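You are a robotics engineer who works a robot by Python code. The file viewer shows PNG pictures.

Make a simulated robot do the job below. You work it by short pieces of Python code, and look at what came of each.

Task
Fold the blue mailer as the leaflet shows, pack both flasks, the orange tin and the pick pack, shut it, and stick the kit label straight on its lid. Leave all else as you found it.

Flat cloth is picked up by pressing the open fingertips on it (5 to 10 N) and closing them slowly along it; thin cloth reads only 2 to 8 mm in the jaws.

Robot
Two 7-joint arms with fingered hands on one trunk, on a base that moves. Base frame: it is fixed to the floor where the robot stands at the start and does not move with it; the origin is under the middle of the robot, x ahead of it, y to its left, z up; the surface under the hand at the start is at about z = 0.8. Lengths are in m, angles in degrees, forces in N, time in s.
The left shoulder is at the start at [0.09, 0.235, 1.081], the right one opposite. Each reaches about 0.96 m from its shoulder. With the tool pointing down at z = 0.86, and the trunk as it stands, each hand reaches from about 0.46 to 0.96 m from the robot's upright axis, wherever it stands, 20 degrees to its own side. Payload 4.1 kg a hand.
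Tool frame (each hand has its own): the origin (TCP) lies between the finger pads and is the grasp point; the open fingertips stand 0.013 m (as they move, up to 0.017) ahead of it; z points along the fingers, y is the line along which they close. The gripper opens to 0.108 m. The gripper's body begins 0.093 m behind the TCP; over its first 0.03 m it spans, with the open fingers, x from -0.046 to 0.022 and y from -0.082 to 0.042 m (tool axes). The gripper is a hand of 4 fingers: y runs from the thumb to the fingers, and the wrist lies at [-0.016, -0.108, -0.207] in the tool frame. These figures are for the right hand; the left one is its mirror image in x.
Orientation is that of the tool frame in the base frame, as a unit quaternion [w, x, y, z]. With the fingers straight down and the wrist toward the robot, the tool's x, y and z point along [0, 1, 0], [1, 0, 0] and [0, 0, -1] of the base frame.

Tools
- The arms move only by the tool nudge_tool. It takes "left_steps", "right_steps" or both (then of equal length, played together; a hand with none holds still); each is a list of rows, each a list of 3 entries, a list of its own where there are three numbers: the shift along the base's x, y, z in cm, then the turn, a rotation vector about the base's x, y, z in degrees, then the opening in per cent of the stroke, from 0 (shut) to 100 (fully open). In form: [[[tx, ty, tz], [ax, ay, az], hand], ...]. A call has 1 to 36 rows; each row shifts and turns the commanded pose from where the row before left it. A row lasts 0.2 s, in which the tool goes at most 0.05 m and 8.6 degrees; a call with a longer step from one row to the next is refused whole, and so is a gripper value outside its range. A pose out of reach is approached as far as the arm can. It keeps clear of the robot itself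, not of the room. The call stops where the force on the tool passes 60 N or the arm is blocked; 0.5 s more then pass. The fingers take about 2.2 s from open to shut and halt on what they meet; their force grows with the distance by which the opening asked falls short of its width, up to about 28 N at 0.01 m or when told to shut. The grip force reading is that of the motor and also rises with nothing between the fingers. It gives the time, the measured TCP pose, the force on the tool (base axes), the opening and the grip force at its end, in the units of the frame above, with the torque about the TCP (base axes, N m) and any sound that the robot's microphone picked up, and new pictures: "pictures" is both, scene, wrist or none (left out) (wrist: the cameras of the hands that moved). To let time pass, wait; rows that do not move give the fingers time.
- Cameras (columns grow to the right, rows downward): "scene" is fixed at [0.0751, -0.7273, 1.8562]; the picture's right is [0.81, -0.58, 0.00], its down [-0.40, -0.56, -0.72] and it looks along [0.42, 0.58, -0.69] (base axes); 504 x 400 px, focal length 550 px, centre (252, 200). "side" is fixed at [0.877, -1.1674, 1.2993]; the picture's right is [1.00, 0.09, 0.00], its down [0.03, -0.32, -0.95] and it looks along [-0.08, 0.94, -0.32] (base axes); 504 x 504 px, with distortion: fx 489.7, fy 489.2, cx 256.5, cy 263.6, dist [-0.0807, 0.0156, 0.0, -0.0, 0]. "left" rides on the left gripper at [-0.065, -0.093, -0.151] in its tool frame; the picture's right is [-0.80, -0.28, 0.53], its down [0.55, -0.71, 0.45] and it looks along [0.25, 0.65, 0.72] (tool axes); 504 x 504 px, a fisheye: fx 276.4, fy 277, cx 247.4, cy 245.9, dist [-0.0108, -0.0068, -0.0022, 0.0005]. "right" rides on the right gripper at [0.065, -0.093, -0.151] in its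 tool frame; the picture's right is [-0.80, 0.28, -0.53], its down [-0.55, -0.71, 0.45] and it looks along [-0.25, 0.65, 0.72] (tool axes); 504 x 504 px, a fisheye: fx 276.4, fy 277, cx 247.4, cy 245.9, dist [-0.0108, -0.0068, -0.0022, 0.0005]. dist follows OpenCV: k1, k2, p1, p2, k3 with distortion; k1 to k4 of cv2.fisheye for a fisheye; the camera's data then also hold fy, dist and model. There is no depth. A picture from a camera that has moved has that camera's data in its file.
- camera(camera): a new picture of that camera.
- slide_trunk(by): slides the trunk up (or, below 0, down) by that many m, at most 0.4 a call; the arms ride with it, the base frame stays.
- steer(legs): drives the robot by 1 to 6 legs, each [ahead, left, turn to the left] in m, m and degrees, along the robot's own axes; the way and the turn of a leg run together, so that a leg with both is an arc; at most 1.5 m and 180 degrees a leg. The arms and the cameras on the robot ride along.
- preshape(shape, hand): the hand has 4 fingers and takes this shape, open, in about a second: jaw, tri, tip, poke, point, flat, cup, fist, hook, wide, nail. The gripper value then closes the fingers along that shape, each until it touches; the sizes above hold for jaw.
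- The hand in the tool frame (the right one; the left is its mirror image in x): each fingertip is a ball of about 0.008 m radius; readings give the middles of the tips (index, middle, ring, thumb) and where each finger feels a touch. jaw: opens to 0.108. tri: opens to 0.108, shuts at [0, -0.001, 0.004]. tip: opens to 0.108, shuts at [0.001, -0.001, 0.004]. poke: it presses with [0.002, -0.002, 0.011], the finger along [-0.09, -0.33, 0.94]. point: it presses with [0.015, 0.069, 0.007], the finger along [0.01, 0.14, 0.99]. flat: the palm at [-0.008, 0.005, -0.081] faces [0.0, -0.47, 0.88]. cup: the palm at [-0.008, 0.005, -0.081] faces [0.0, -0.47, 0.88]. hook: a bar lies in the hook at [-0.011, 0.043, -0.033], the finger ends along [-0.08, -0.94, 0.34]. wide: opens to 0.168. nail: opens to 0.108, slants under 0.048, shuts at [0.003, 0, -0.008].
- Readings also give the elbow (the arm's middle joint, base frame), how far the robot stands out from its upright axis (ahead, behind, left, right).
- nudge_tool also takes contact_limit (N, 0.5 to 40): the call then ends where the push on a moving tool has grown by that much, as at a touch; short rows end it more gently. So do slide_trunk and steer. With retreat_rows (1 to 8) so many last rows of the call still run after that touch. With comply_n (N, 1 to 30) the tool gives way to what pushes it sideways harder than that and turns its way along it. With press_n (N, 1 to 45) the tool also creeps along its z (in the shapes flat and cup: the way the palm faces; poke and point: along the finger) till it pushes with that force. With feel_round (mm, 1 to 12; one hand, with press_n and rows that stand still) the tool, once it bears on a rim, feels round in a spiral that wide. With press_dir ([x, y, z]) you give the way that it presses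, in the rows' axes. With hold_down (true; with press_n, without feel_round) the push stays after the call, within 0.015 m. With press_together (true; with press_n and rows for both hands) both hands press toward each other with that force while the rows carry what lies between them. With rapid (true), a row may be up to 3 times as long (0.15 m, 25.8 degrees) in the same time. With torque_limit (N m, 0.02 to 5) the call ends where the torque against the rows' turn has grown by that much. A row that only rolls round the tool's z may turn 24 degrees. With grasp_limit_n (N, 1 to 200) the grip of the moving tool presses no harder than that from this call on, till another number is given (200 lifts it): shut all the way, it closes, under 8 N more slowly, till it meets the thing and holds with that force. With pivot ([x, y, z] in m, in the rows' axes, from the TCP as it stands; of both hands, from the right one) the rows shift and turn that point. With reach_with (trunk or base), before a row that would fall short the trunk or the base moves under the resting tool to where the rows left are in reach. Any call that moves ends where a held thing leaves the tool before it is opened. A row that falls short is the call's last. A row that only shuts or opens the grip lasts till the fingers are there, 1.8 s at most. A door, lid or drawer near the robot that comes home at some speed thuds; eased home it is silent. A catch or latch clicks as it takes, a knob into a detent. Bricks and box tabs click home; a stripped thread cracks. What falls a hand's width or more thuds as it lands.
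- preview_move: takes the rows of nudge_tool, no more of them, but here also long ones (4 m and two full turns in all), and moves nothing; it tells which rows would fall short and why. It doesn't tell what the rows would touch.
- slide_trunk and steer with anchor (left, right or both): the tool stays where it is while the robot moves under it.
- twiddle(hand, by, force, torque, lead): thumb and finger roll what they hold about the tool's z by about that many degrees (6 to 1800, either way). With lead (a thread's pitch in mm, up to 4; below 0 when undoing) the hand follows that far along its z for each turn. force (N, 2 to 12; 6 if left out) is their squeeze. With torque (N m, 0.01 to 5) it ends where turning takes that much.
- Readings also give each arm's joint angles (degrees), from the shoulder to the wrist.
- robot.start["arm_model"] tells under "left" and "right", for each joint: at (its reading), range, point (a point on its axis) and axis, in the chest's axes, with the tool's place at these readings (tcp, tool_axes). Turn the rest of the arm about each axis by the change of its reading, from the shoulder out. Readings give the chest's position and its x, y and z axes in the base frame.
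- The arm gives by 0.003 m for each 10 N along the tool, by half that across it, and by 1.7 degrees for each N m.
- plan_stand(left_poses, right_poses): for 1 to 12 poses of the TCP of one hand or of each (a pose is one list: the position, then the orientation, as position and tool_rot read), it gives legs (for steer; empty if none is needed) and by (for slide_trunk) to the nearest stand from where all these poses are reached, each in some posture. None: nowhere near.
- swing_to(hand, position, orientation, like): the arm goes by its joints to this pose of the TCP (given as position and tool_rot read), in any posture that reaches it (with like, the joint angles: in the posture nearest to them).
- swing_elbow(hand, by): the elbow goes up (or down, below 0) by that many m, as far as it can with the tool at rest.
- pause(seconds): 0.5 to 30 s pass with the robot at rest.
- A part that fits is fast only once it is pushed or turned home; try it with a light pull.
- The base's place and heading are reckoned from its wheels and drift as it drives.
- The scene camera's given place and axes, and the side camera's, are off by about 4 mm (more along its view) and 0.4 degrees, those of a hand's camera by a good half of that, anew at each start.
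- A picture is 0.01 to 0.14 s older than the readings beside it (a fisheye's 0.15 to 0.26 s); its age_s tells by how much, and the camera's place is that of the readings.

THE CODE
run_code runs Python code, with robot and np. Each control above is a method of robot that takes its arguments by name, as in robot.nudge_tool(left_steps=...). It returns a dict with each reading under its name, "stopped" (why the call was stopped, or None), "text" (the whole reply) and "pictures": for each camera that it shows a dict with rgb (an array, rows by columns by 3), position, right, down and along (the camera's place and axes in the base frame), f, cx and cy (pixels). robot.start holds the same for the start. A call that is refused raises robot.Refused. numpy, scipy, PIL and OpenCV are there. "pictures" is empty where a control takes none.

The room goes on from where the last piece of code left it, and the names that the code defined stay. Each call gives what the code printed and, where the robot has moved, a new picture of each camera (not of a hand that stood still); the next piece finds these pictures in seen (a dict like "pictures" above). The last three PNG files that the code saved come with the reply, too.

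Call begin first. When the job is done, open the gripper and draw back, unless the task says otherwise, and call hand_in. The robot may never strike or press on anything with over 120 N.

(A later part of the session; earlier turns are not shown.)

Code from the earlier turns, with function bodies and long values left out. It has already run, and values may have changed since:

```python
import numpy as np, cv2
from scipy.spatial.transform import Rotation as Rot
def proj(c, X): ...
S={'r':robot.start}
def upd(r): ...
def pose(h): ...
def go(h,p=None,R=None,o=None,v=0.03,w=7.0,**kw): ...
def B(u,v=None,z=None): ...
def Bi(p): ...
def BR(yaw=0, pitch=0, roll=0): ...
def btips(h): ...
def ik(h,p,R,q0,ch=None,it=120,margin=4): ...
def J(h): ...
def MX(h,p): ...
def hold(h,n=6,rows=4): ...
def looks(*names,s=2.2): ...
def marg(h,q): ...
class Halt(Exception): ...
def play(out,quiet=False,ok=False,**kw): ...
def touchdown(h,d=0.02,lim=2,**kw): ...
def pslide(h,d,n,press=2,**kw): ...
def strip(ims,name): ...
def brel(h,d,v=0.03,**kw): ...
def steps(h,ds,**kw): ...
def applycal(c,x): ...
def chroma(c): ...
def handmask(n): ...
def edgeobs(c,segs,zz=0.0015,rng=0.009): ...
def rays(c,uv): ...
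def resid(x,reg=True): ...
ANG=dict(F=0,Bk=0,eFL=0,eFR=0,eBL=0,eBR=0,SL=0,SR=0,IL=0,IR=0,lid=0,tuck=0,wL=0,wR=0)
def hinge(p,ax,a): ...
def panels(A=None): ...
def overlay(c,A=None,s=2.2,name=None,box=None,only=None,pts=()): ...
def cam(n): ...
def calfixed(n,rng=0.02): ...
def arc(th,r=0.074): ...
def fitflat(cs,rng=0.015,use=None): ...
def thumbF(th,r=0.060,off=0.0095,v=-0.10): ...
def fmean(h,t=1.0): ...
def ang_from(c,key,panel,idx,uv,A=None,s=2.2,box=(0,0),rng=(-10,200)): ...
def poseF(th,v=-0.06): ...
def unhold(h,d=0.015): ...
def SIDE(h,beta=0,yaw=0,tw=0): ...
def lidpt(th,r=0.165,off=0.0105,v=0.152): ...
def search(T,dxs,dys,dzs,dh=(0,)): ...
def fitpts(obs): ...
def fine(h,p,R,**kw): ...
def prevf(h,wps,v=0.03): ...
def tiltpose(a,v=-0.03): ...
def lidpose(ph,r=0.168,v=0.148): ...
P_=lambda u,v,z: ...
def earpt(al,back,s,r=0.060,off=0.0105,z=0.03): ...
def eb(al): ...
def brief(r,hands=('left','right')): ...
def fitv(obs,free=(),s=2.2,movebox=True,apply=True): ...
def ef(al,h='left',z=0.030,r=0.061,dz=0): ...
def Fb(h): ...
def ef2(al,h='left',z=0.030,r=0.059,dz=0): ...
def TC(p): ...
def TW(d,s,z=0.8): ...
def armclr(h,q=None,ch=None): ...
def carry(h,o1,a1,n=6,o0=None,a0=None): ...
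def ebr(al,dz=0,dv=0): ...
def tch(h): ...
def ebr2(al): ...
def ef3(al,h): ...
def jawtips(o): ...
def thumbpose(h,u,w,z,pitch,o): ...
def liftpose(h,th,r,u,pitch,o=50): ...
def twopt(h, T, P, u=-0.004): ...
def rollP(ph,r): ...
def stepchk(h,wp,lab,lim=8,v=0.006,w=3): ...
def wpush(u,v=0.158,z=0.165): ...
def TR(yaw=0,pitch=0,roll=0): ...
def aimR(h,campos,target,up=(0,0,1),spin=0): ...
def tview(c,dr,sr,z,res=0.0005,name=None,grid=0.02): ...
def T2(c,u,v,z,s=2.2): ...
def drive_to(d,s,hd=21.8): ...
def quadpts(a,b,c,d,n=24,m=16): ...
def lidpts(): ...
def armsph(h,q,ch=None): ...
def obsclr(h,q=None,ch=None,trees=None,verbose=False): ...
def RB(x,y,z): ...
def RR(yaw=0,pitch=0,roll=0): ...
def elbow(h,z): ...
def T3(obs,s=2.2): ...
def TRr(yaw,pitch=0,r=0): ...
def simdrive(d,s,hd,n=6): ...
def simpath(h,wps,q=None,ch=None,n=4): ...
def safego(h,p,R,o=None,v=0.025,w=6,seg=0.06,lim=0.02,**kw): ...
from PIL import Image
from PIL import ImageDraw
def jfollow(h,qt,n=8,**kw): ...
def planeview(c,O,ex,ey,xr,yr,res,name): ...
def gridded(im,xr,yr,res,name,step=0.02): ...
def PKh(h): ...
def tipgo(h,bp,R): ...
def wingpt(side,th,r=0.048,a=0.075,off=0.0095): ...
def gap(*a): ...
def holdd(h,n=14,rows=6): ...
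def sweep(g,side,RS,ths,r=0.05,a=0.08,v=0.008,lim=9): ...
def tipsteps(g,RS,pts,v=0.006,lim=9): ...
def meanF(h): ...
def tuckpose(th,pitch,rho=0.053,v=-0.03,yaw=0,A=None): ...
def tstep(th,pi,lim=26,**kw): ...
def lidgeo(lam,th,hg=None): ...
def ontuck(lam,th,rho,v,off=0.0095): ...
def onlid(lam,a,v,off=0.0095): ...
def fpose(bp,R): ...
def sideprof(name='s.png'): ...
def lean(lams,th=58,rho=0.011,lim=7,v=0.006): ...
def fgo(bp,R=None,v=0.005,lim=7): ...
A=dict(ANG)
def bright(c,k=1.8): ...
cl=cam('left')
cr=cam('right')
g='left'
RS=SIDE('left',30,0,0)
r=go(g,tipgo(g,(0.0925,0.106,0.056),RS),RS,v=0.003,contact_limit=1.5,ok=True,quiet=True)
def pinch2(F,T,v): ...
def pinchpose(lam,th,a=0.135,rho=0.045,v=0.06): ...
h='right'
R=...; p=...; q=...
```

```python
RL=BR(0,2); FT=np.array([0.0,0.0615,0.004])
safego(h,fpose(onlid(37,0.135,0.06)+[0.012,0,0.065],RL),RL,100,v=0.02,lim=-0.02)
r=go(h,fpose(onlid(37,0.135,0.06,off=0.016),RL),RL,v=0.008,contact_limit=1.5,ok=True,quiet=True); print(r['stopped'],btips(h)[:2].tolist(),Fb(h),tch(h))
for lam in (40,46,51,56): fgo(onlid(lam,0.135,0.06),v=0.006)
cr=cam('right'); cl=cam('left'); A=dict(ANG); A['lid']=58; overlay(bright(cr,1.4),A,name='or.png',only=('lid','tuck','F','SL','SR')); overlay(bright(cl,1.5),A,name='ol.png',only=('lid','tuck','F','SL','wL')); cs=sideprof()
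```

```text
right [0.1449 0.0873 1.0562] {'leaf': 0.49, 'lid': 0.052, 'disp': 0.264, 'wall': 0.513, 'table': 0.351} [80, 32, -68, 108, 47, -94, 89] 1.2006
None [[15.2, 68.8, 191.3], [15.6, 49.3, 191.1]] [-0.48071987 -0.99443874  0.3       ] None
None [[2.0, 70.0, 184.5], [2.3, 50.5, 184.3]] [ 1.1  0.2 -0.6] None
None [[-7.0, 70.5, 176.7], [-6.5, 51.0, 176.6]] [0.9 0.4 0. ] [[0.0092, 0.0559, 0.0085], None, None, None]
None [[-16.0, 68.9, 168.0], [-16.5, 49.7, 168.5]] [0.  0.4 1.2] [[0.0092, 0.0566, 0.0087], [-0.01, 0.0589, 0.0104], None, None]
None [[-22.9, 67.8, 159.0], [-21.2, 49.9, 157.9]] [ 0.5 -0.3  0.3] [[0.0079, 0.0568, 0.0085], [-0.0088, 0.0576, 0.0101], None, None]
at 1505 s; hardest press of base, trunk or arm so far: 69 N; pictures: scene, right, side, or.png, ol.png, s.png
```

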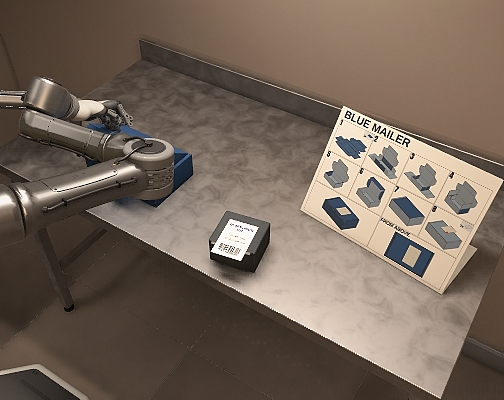

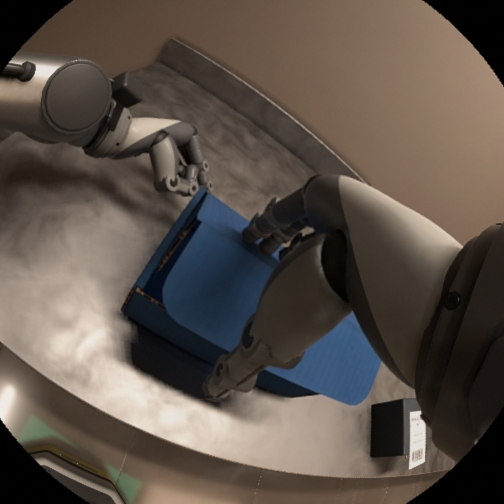

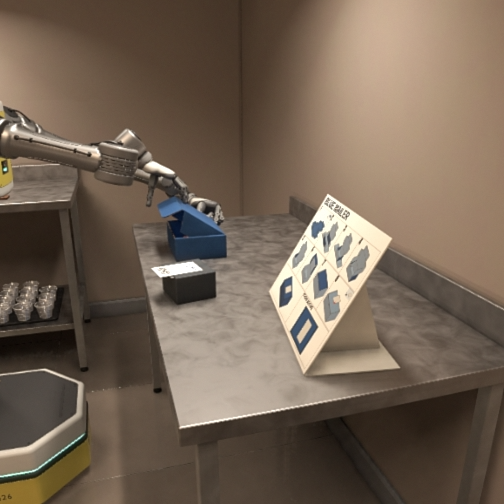

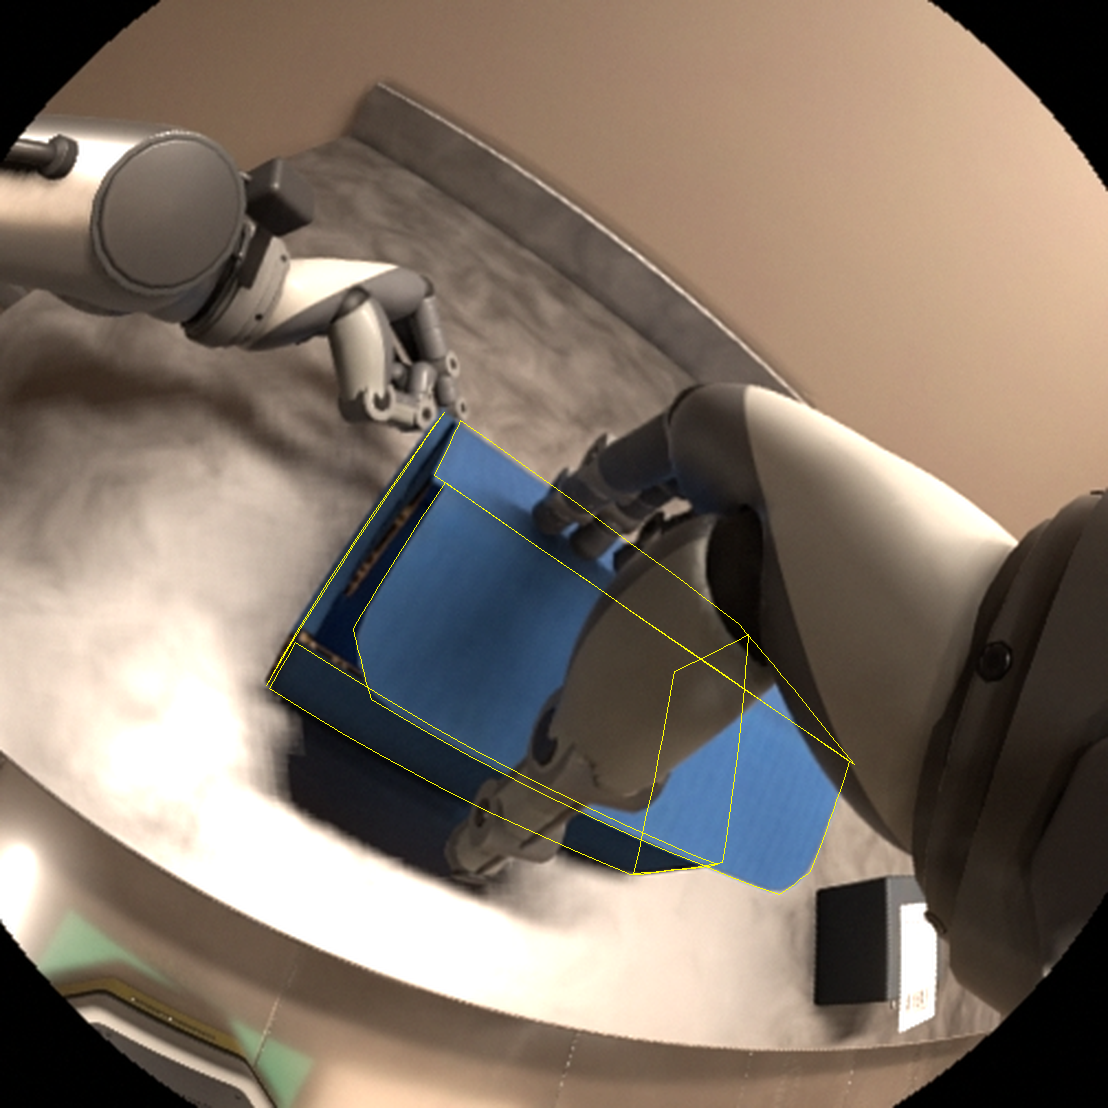

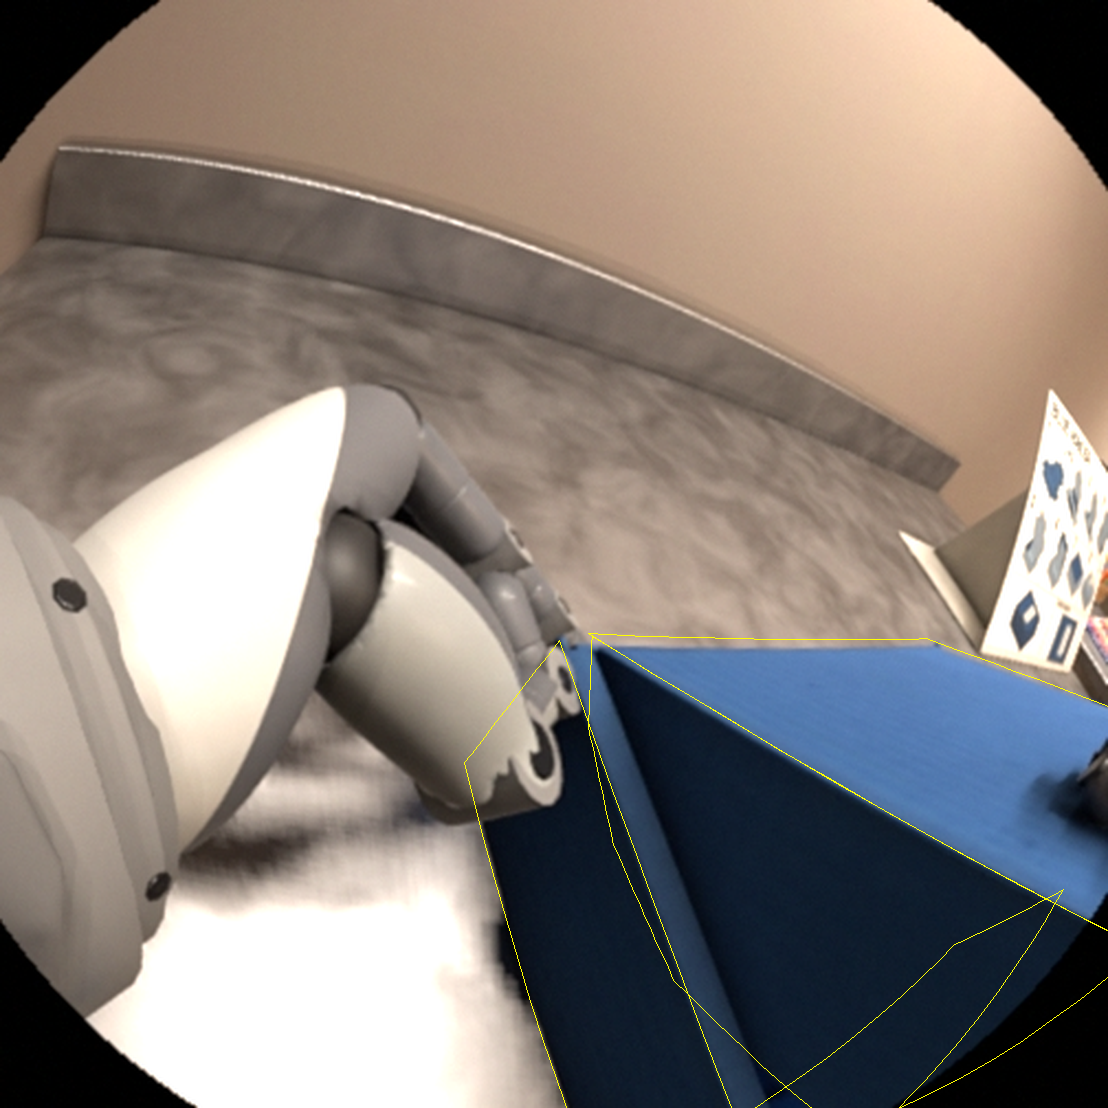

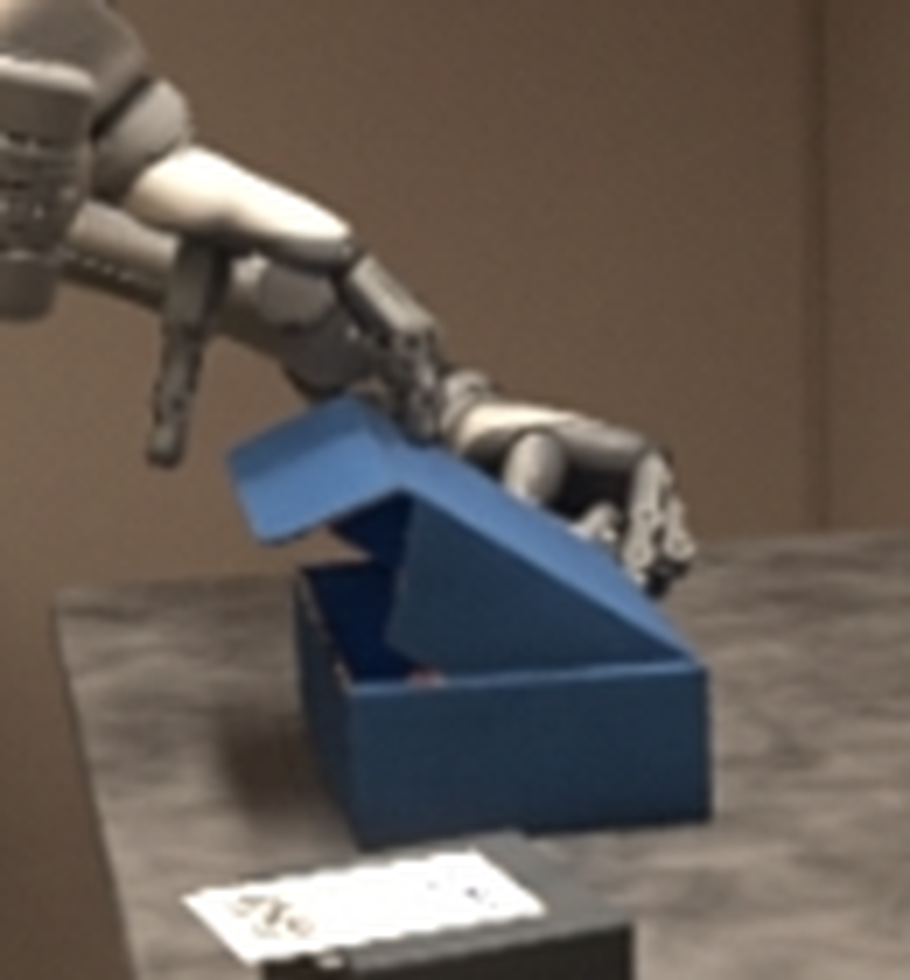

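```python
from scipy.optimize import brentq
HG=np.array([0.0818,0,0.075]); LL=0.160
f42,t42=jawtips(42); D42=float(np.hypot(*(f42-t42)[1:]))
def pp(lam,th,rho=0.045,v=0.06):
    T=ontuck(lam,th,rho,0); a=brentq(lambda a:np.linalg.norm(onlid(lam,a,0)-T)-D42,0.09,0.165)
    p,R,o=pinch2(onlid(lam,a,0),T,v); return p,R,a
def pstep(lam,th,lim=7,v=0.005,**kw):
    p,R,a=pp(lam,th,**kw); r=go(h,p,R,42,v=v,w=3,quiet=True,ok=True); t=btips(h)
    print(lam,th,'a',round(a,3),r['stopped'],'ix',t[0].tolist(),'th',t[3].tolist(),'want',np.round(ontuck(lam,th,kw.get('rho',0.045),0)*1000,1)[[0,2]],np.round(Fb(h),1),tch(h),'| L',np.round(Fb('left'),1),tch('left'))
    if r['stopped'] or np.linalg.norm(Fb(h))>lim: raise Halt('x')
p,R,a=pp(56,48); p0,R0=pose(h)
for t,o in ((0.33,81),(0.66,62),(1,42)):
    rv=Rot.from_matrix(R@R0.T).as_rotvec(); go(h,p0+(p-p0)*t,Rot.from_rotvec(rv*t).as_matrix()@R0,o,v=0.004,quiet=True)
print(btips(h),tch(h))
for lam,th in ((56,60),(56,72),(57,82),(58,90)): pstep(lam,th)
cr=cam('right'); A=dict(ANG); A.update(Bk=90,F=90,lid=58,tuck=90); overlay(bright(cr,1.4),A,name='or.png',only=('lid','tuck','F','SL','SR')); cs=sideprof()
```

```text
[[ -25.2   68.   165.3]
 [ -20.7   50.5  167.3]
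 [ -25.5   32.7  170.3]
 [-105.8   55.2  161.9]] [[0.0084, 0.0376, 0.0101], None, None, None]
56 60 a 0.148 None ix [-36.5, 68.7, 167.3] th [-92.8, 58.6, 156.5] want [-95.5 153.3] [ 0.3 -0.4  0.8] [[0.0076, 0.0232, 0.0092], None, None, [0.0018, -0.0311, 0.0134]] | L [0.1 0.3 0. ] None
t=1510.3 | r box=[-62.5, 58.8, 159.3] F=[0.1, 0.4, 1.0] op=0.0459 g=0.1
    right_touch: [-, -, -, [0.0006, -0.037, 0.0126]]
    hardest press of base, trunk or arm so far: 69 N
    stops so far: 1
    stopped in row 3 (right hand): the held thing left the tool; the commanded pose is now the measured one
56 72 a 0.147 stopped in row 3 (right hand): the held thing left the tool; the commanded pose is now the measured one ix [-33.3, 67.3, 166.0] th [-92.4, 55.1, 145.0] want [-92.2 144.3] [0.1 0.4 1. ] [None, None, None, [0.0006, -0.037, 0.0126]] | L [0.1 0.2 0.2] None
Traceback (most recent call last):
  File "code237", line 15, in <module>
    for lam,th in ((56,60),(56,72),(57,82),(58,90)): pstep(lam,th)
                                                     ~~~~~^^^^^^^^
  File "code237", line 10, in pstep
    if r['stopped'] or np.linalg.norm(Fb(h))>lim: raise Halt('x')
                                                  ^^^^^^^^^^^^^^^
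Halt: x
at 1510 s; hardest press of base, trunk or arm so far: 69 N; pictures: scene, right, side
```

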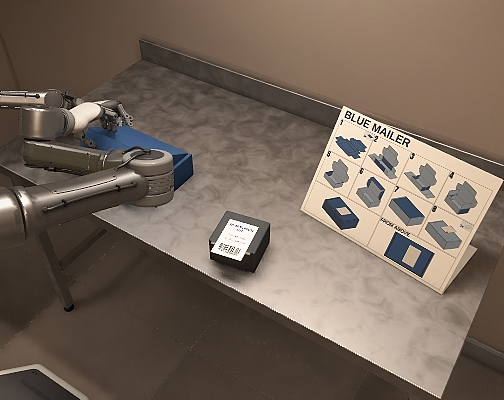

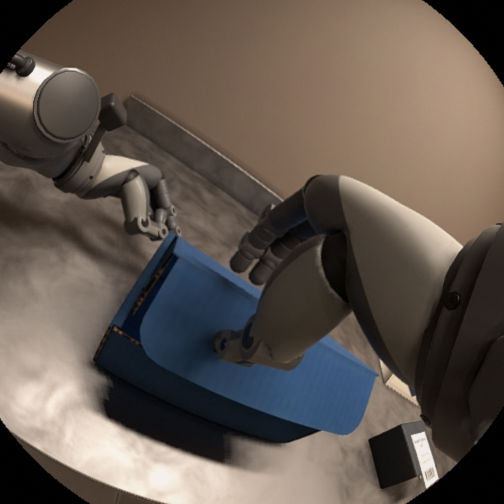

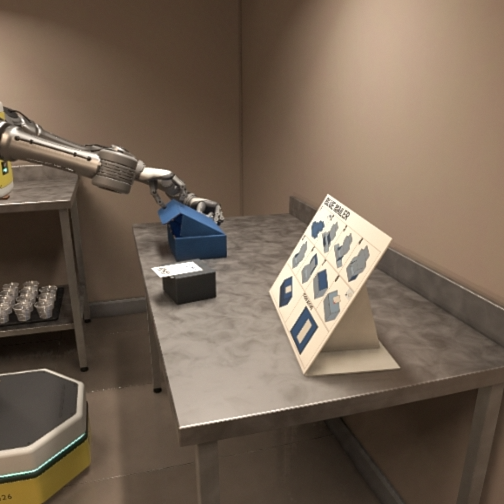

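```python
cr=cam('right'); A=dict(ANG); A.update(Bk=90,F=90,lid=60,tuck=62); overlay(bright(cr,1.4),A,name='or.png',only=('lid','tuck','F','SL','SR')); cs=sideprof()
```

```text
at 1510 s; hardest press of base, trunk or arm so far: 69 N; pictures: or.png, s.png
```

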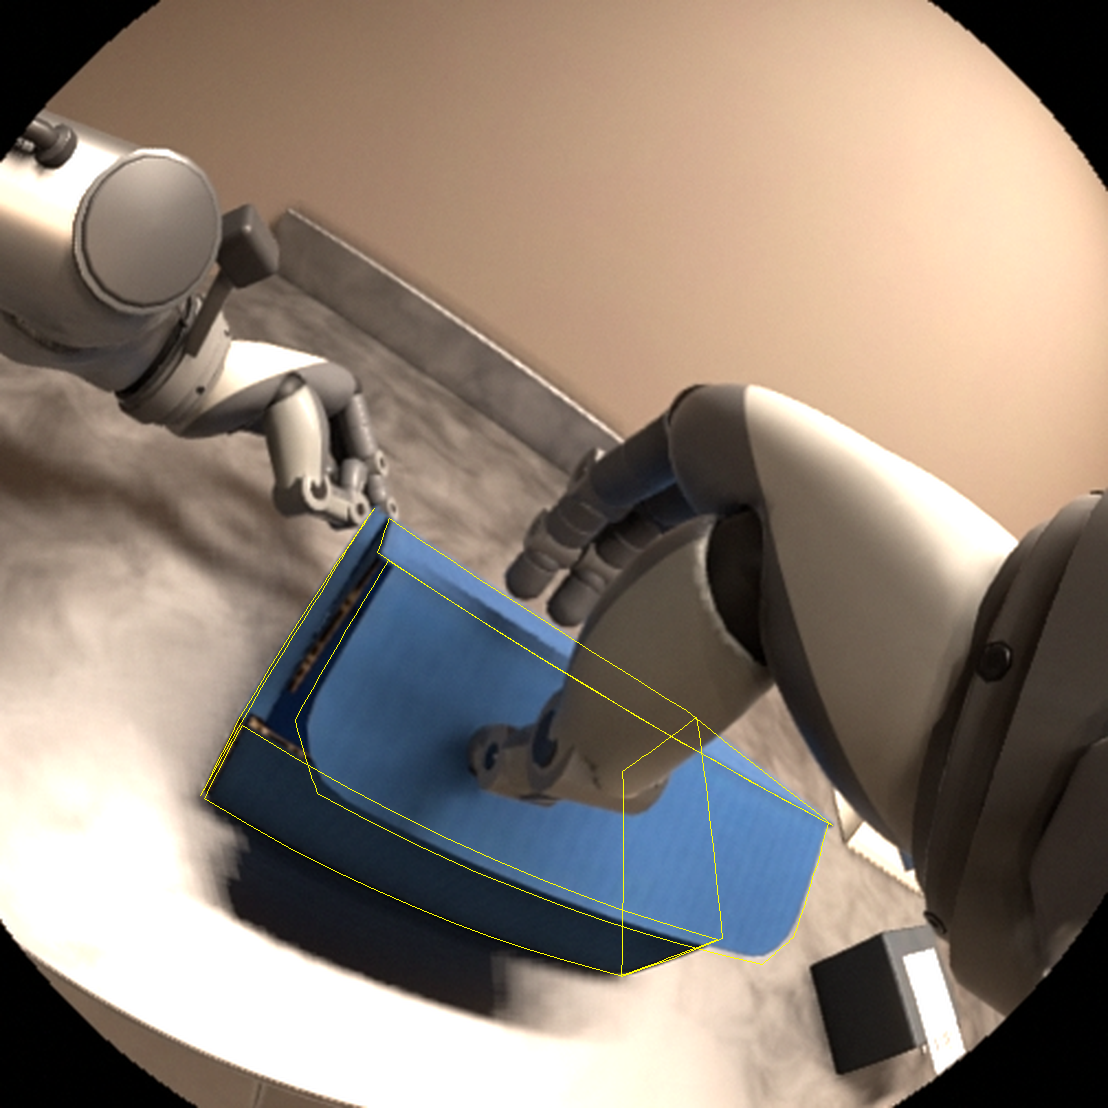

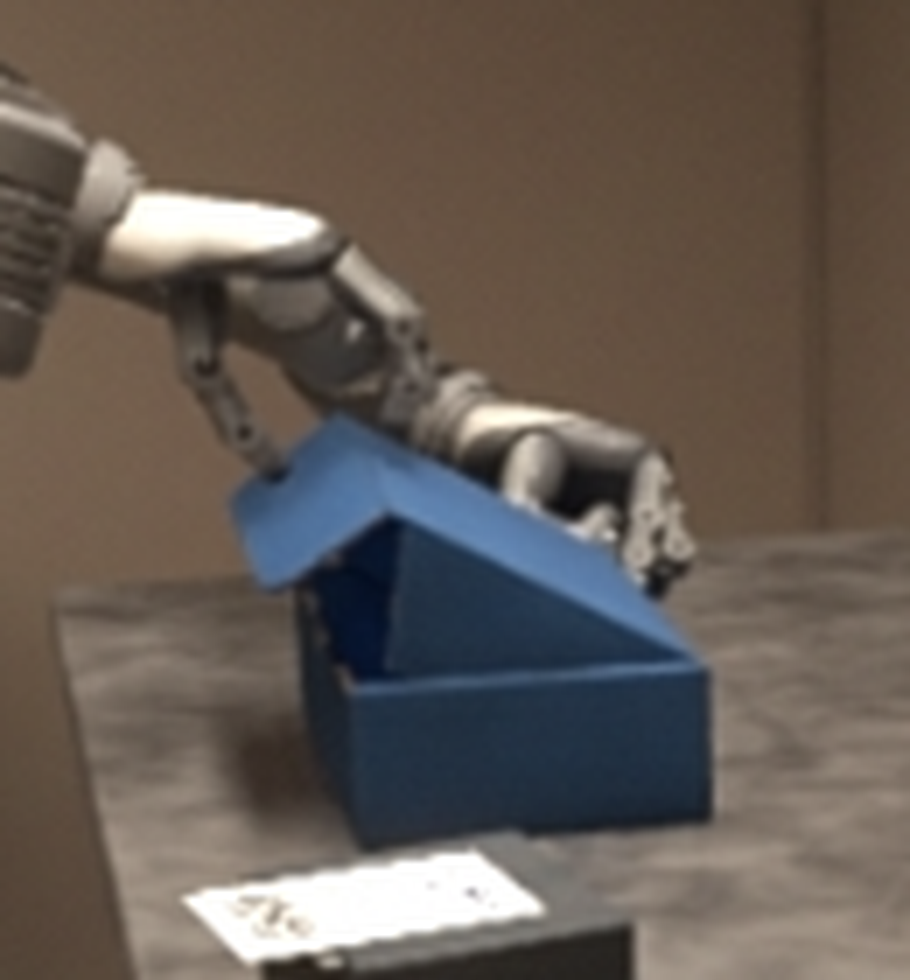

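```python
def pstep(lam,th,lim=7,v=0.004,**kw):
    p,R,a=pp(lam,th,**kw)
    for k in range(2):
        r=go(h,p,R,42,v=v,w=3,quiet=True,ok=True)
        if not (r['stopped'] and 'held thing' in r['stopped']): break
    t=btips(h)
    print(lam,th,'a',round(a,3),r['stopped'],'ix',t[0].tolist(),'th',t[3].tolist(),'want',np.round(ontuck(lam,th,kw.get('rho',0.045),0)*1000,1)[[0,2]],np.round(Fb(h),1),tch(h),'| L',np.round(Fb('left'),1),tch('left'))
    if r['stopped'] or np.linalg.norm(Fb(h))>lim: raise Halt('x')
for lam,th in ((57,80),(57,92)): pstep(lam,th,rho=0.037)
cr=cam('right'); A=dict(ANG); A.update(Bk=90,F=90,lid=58,tuck=90); overlay(bright(cr,1.4),A,name='or.png',only=('lid','tuck','F','SL','SR')); cs=sideprof()
```

```text
57 80 a 0.134 None ix [-27.5, 68.7, 154.9] th [-88.5, 56.8, 140.4] want [-84.6 141.6] [-1.7 -0.1  1.2] [None, None, None, [-0.001, -0.0324, 0.0111]] | L [ 1.4 -0.9  0. ] [[-0.0021, -0.0061, 0.003], None, None, None]
57 92 a 0.129 None ix [-22.9, 69.9, 154.3] th [-82.0, 58.2, 135.7] want [-79.6 135.3] [-4.3 -0.2  2.5] [None, None, None, [-0.0036, -0.0284, 0.0096]] | L [2.  0.6 0.7] [[-0.0024, -0.0048, 0.003], None, None, None]
at 1512 s; hardest press of base, trunk or arm so far: 69 N; pictures: scene, right, side, or.png, s.png
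```

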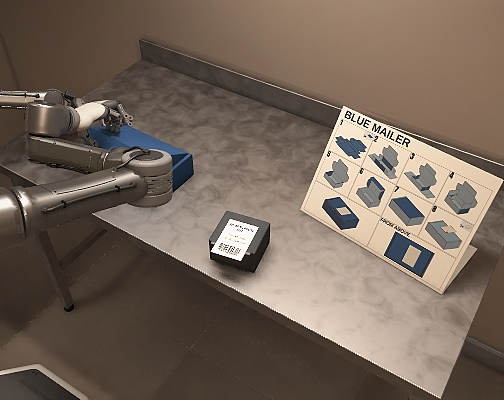

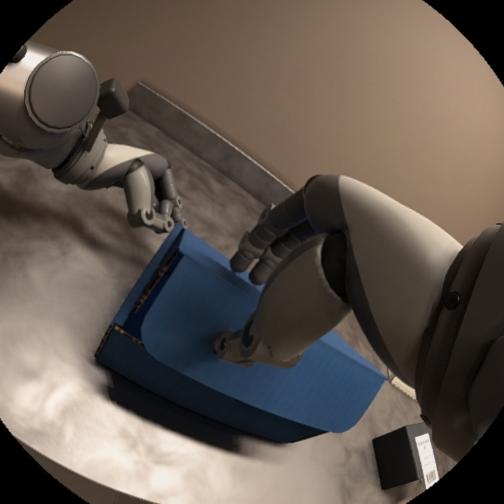

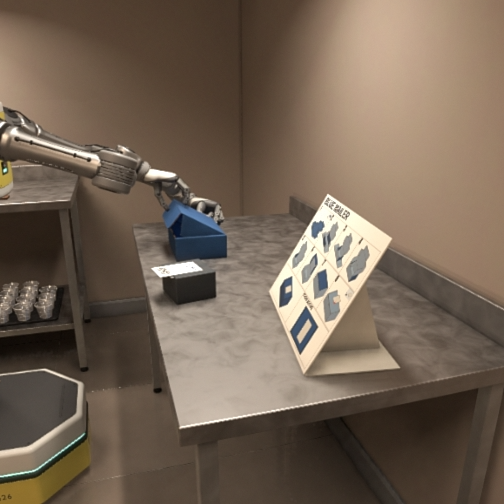

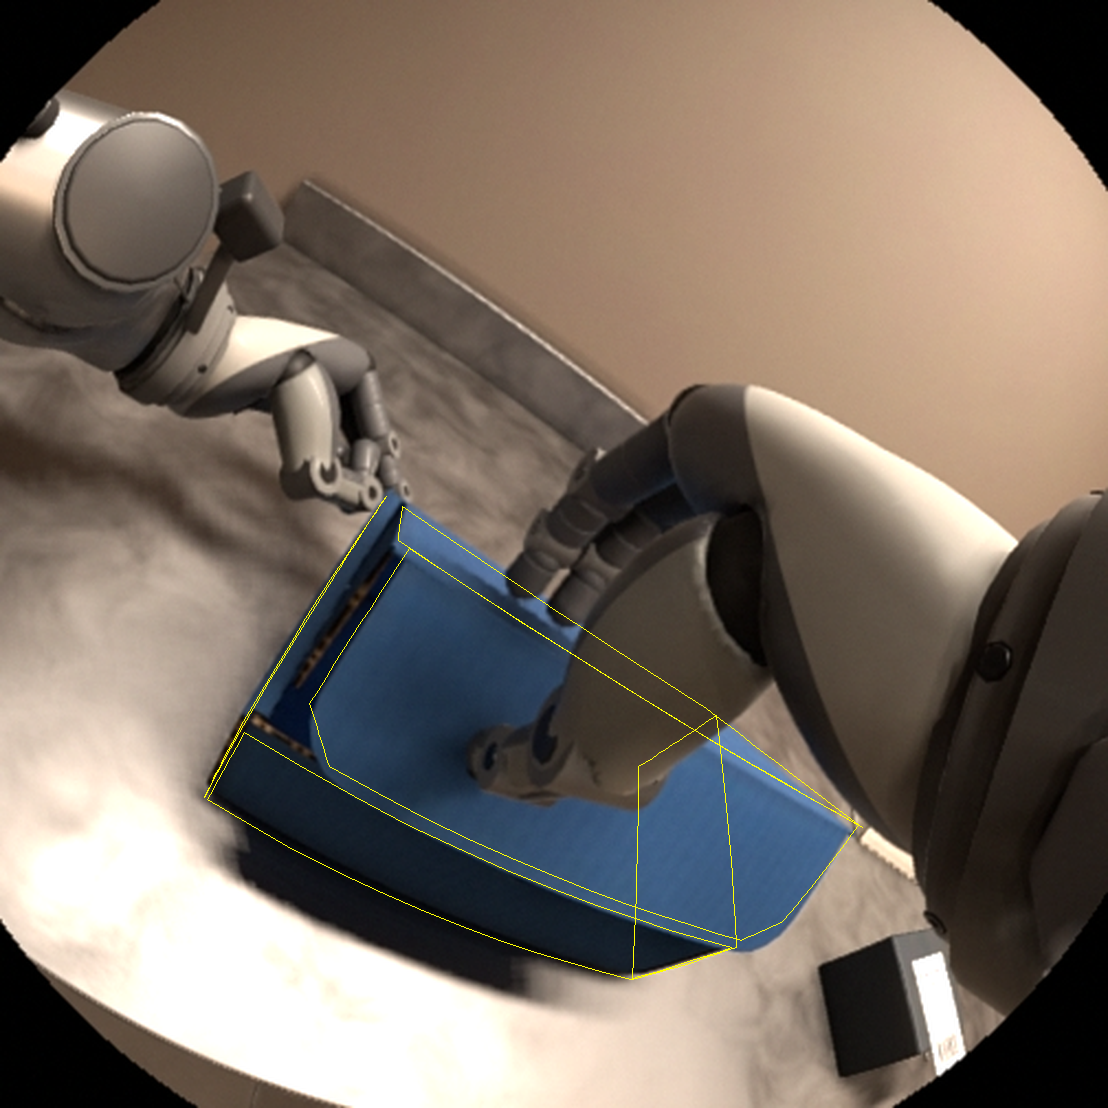

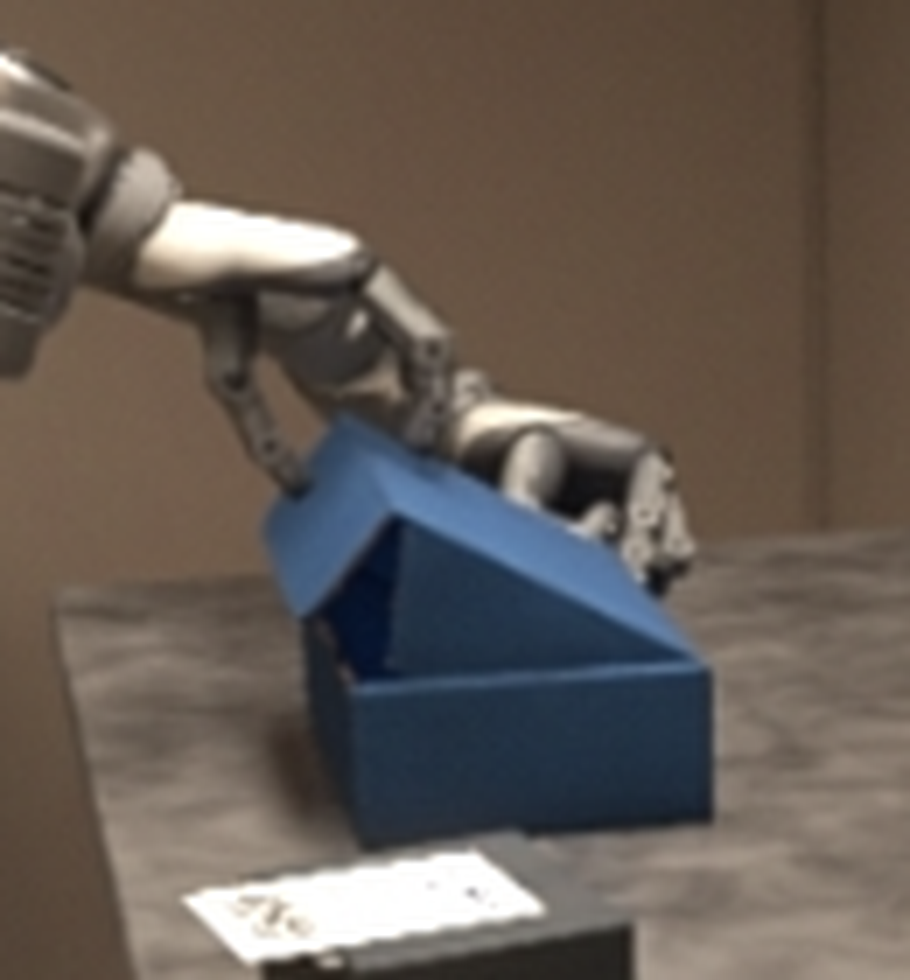

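```python
ANG.update(Bk=90,F=90,lid=60,tuck=80)
fitv([(cr,250,717,'F',1),(cr,209,785,'SL',0),(cr,396,541,'lid',1),(cr,852,822,'lid',2),(cr,632,976,'SR',0)],free=('lid',))
def tuckoutline(lam,th,L=0.068):
    C,e,n,et,nt=lidgeo(lam,th); pts=[(0,0.11)]
    for a in np.linspace(0,90,7): pts.append((L-0.02+0.02*np.sin(np.radians(a)),0.09+0.02*np.cos(np.radians(a))))
    pts+= [(L,v) for v in np.linspace(0.08,-0.08,9)]
    pts+= [(r,-v) for r,v in pts[:8][::-1]]
    return np.array([B(*(C+r*et+0.0013*nt+[0,v,0])) for r,v in pts])
def tuckview(c,lam,ths,name,box=(60,220,420,470),s=3.2,k=1.6):
    im=Image.fromarray(bright(c,k)['rgb'][box[1]:box[3],box[0]:box[2]]).resize((int((box[2]-box[0])*s),int((box[3]-box[1])*s)),Image.LANCZOS); d=ImageDraw.Draw(im)
    def dr(P,col):
        uv=np.array(proj(c,P)); uv=uv if uv.shape[-1]==2 else uv.T
        for u,v in uv: x,y=(u+0.5-box[0])*s,(v+0.5-box[1])*s; d.ellipse([x-1.2,y-1.2,x+1.2,y+1.2],fill=col)
    for th,col in zip(ths,('yellow','red','lime')): dr(tuckoutline(lam,th),col)
    dr(np.array([B(-0.0813,v,0.075) for v in np.linspace(0.122,-0.122,25)]),'white')
    C=lidgeo(lam,0)[0]; dr(np.array([B(C[0],v,C[2]+0.001) for v in np.linspace(0.114,-0.114,13)]),'cyan')
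    im.save(name)
tuckview(cr,ANG['lid'],(75,82),'or.png'); print(btips(h),btips('left')[0])
```

```text
res [[1, 1], [0, 0], [-1, -1], [2, 3], [0, -5]]
move [ 5.6  2.5 -0.2] {'lid': np.float64(59.6)}
{'o': array([0.52735905, 0.42902452, 0.8       ]), 'a': np.float64(20.426588554772596)}
[[-29.3  69.5 154.3]
 [-29.   51.9 154.6]
 [-30.   33.7 158.4]
 [-88.3  57.5 135.7]] [ 85.9 107.7  55.8]
at 1512 s; hardest press of base, trunk or arm so far: 69 N; pictures: or.png
```

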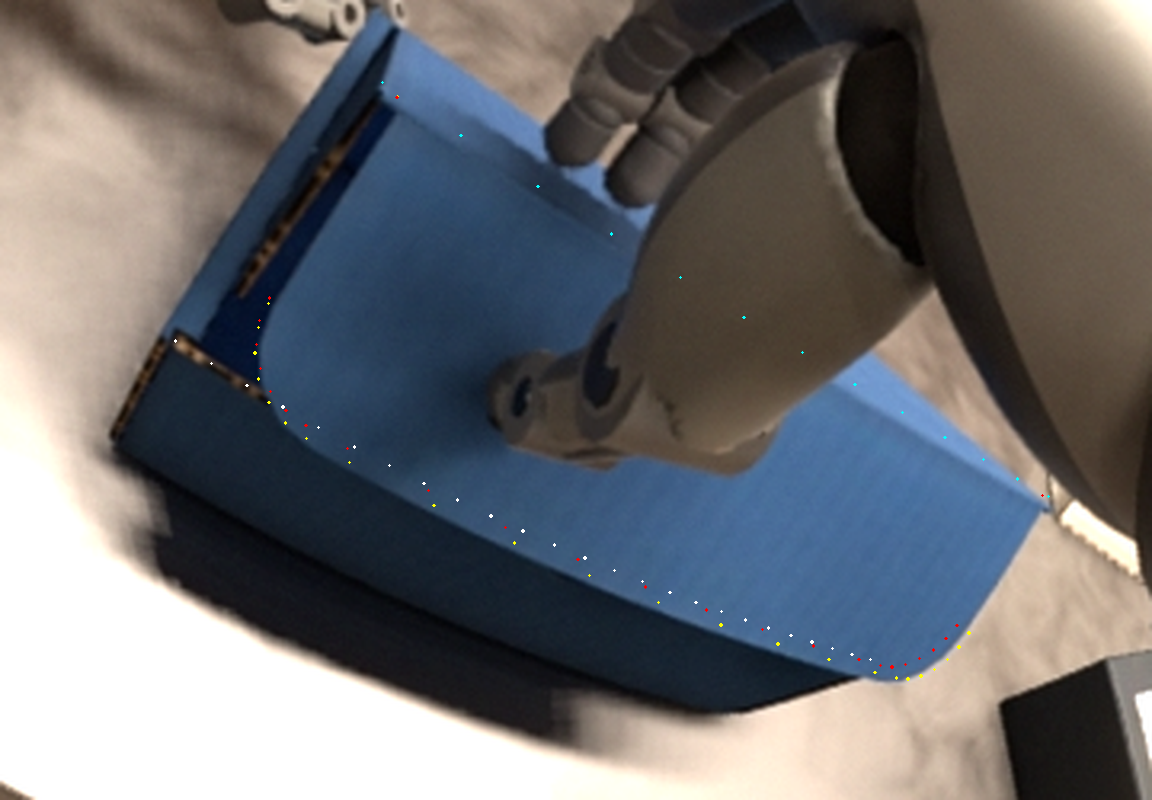

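```python
for lam,th in ((59,88),(59,99)): pstep(lam,th,rho=0.036,lim=8)
cr=cam('right'); tuckview(cr,60,(90,97),'or.png'); cs=sideprof()
```

```text
59 88 a 0.13 None ix [-24.8, 68.3, 148.4] th [-83.4, 55.9, 131.7] want [-82.9 132.4] [-4.8 -0.5  3. ] [None, None, None, [-0.0029, -0.0272, 0.0084]] | L [ 3.9  0.5 -0.1] [[-0.0021, -0.0051, 0.0032], None, None, None]
59 99 a 0.124 None ix [-21.1, 67.7, 148.1] th [-77.6, 56.4, 128.7] want [-77.6 127.6] [-5.9 -0.   3. ] [None, None, None, [-0.003, -0.026, 0.0074]] | L [ 3.5 -0.4  0.2] [[-0.0024, -0.0015, 0.0041], None, None, None]
at 1514 s; hardest press of base, trunk or arm so far: 69 N; pictures: scene, right, side, or.png, s.png
```

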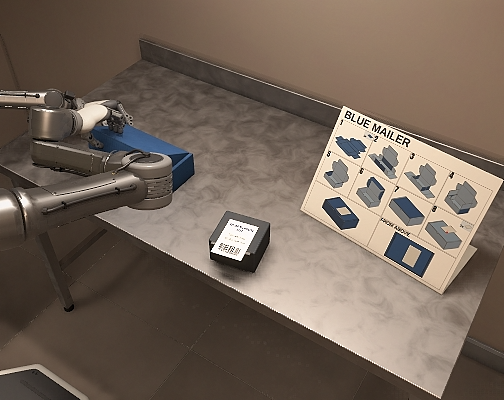

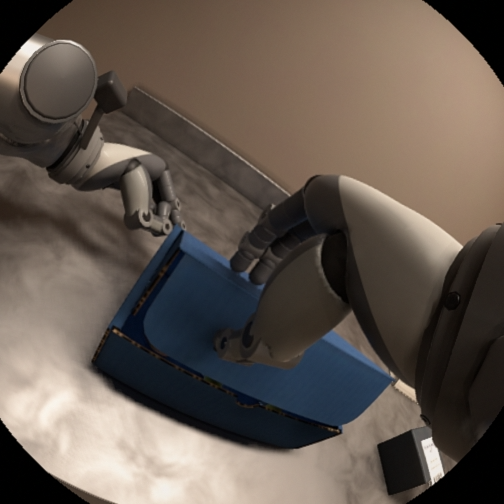

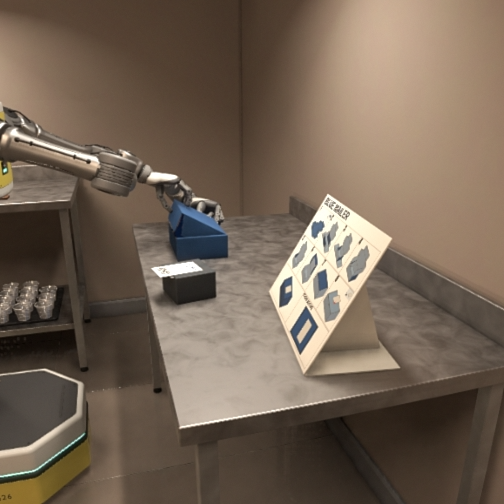

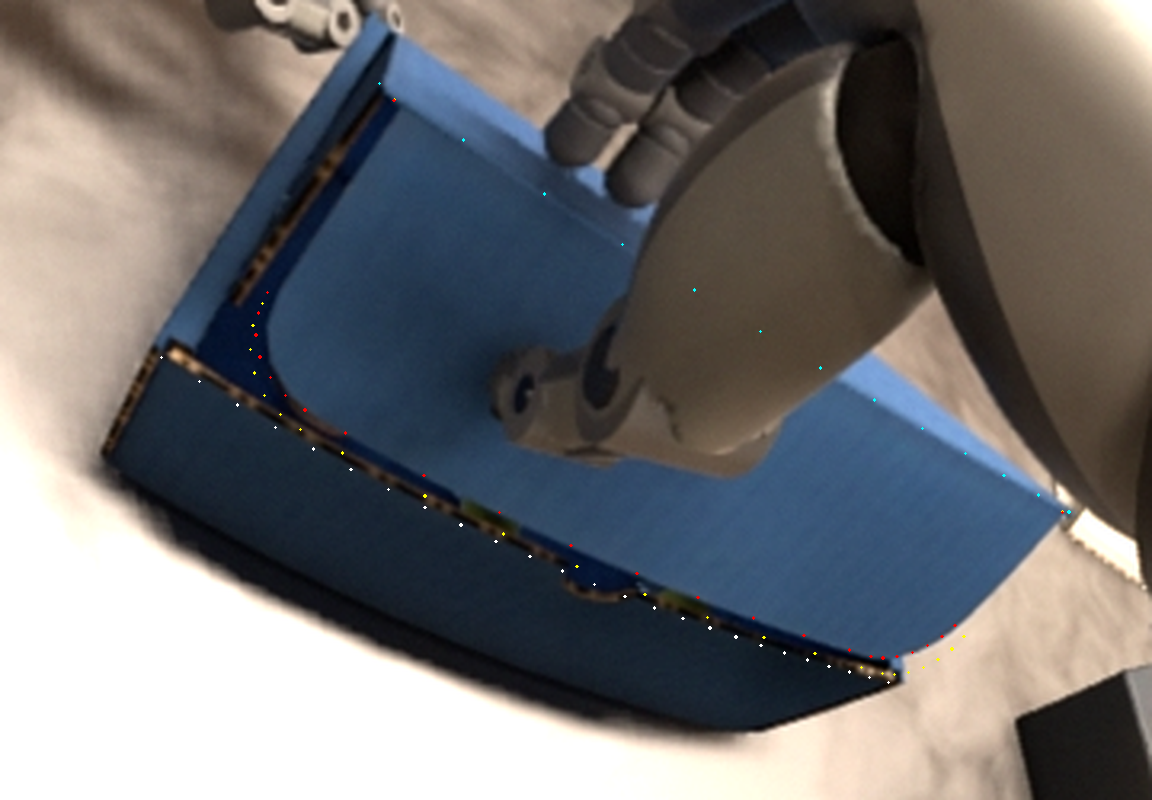

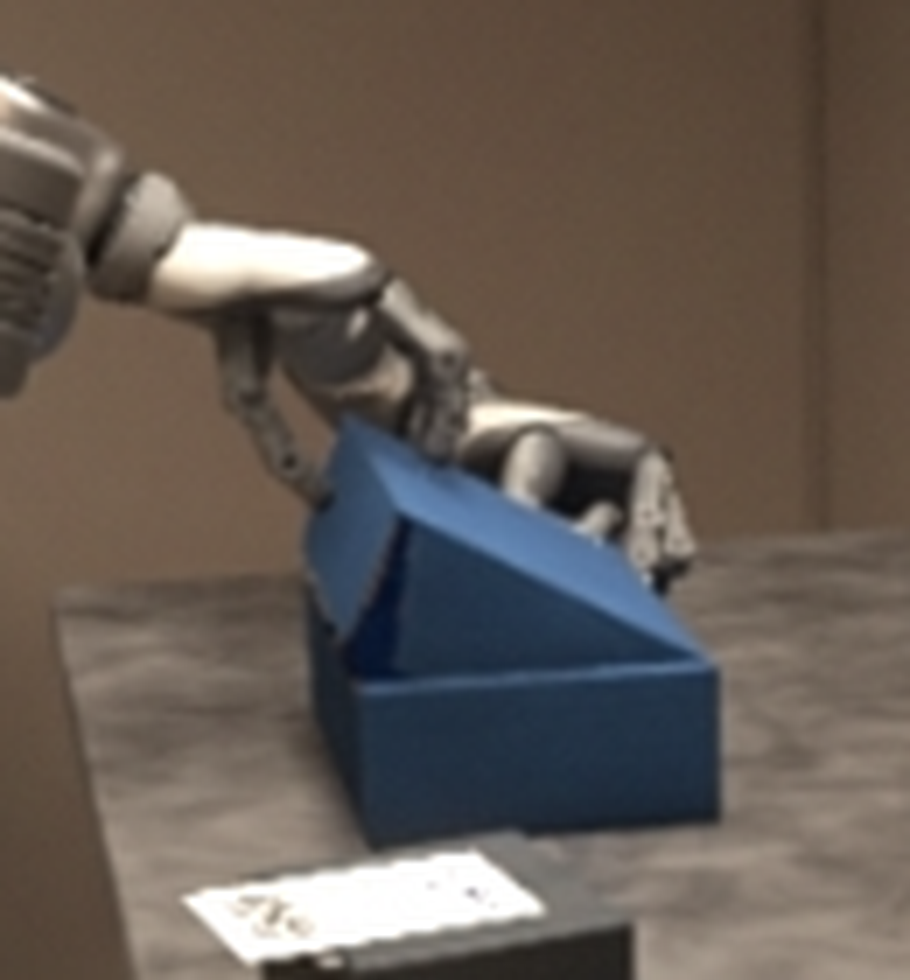

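```python
def cp22(x,y,box=(60,220),s=3.2): return ((x/s+box[0])*2.2,(y/s+box[1])*2.2)
fitv([(cr,*cp22(168,347),'F',1),(cr,*cp22(897,677),'F',2),(cr,*cp22(107,452),'SL',0),(cr,*cp22(750,731),'SR',0),(cr,*cp22(1072,514),'lid',2),(cr,*cp22(385,90),'lid',1)],free=('lid',))
tuckview(cr,ANG['lid'],(93,99),'or.png'); print(btips(h),btips('left')[0])
for lam in (60,61):
  for th in (94,98,102,106):
    C,e,n,et,nt=lidgeo(lam,th); T=C+0.068*et+0.0013*nt; print(lam,th,np.round(T*1000,1),round(np.linalg.norm(T-HG)*1000,1))
```

```text
res [[3, 1], [-4, 0], [-1, 2], [-6, 0], [-4, 0], [1, -1]]
move [ 3.8 -1.1 -0.4] {'lid': np.float64(61.0)}
{'o': array([0.53115833, 0.42789934, 0.8       ]), 'a': np.float64(20.027893900794165)}
[[-24.7  69.9 148.1]
 [-24.3  52.3 148.3]
 [-25.2  34.1 152. ]
 [-81.1  58.2 128.7]] [ 83.  110.1  57.9]
60 94 [-87.7   0.   94.5] 170.7
60 98 [-83.4   0.   92.4] 166.2
60 102 [-79.    0.   90.7] 161.6
60 106 [-74.5   0.   89.3] 156.9
61 94 [-88.1   0.   91.5] 170.7
61 98 [-83.7   0.   89.6] 166.2
61 102 [-79.3   0.   87.9] 161.6
61 106 [-74.7   0.   86.6] 156.9
at 1514 s; hardest press of base, trunk or arm so far: 69 N; pictures: or.png
```

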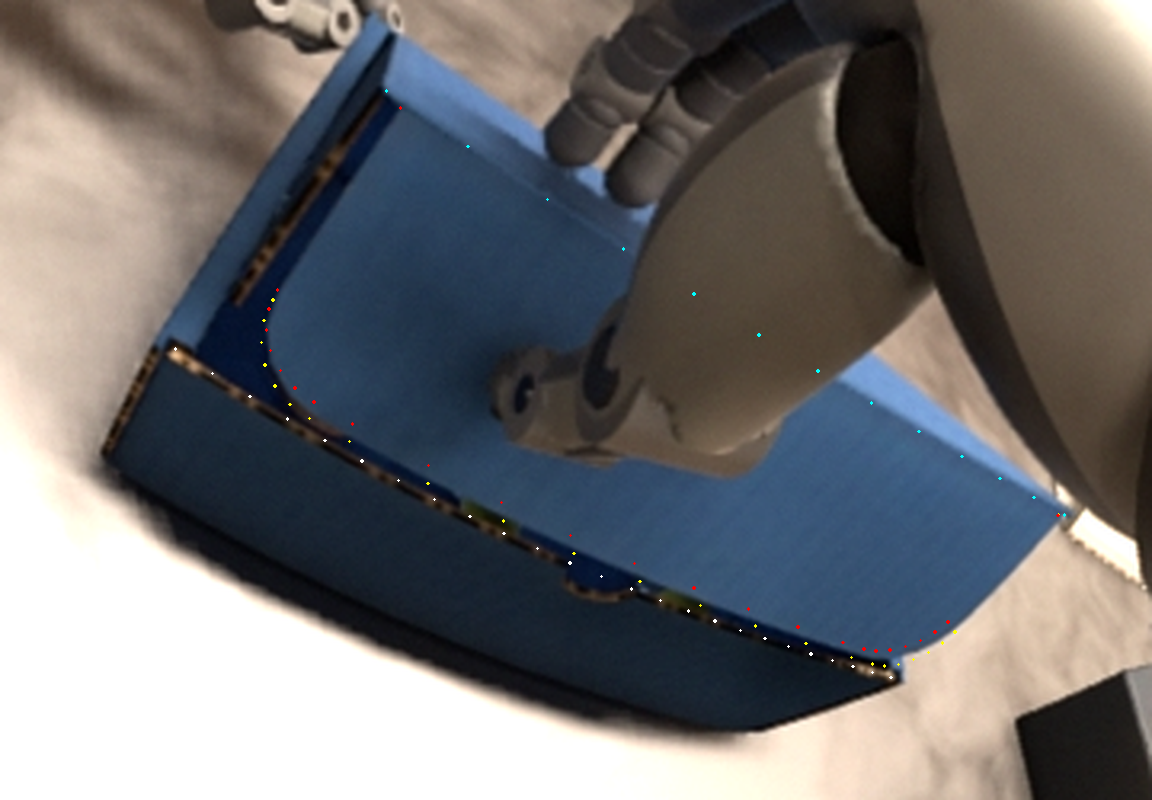

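```python
for lam,th in ((61,102),(63.5,102)): pstep(lam,th,rho=0.032,lim=9)
cr=cam('right'); tuckview(cr,63.5,(100,106),'or.png'); cs=sideprof()
```

```text
61 102 a 0.119 None ix [-17.6, 69.0, 139.1] th [-77.6, 58.4, 122.8] want [-76.6 124.7] [-5.9 -1.3  2.2] [None, None, None, [-0.0033, -0.0254, 0.0061]] | L [7.4 0.3 0. ] [[-0.002, -0.0035, 0.0024], None, None, None]
63.5 102 a 0.119 None ix [-20.1, 68.6, 137.2] th [-77.5, 57.3, 118.8] want [-78.6 117.8] [-5.5 -1.5  2.8] [None, None, None, [-0.0029, -0.025, 0.0056]] | L [ 7.   1.  -0.3] [[-0.0024, -0.0044, 0.0037], None, None, None]
at 1516 s; hardest press of base, trunk or arm so far: 69 N; pictures: scene, right, side, or.png, s.png
```

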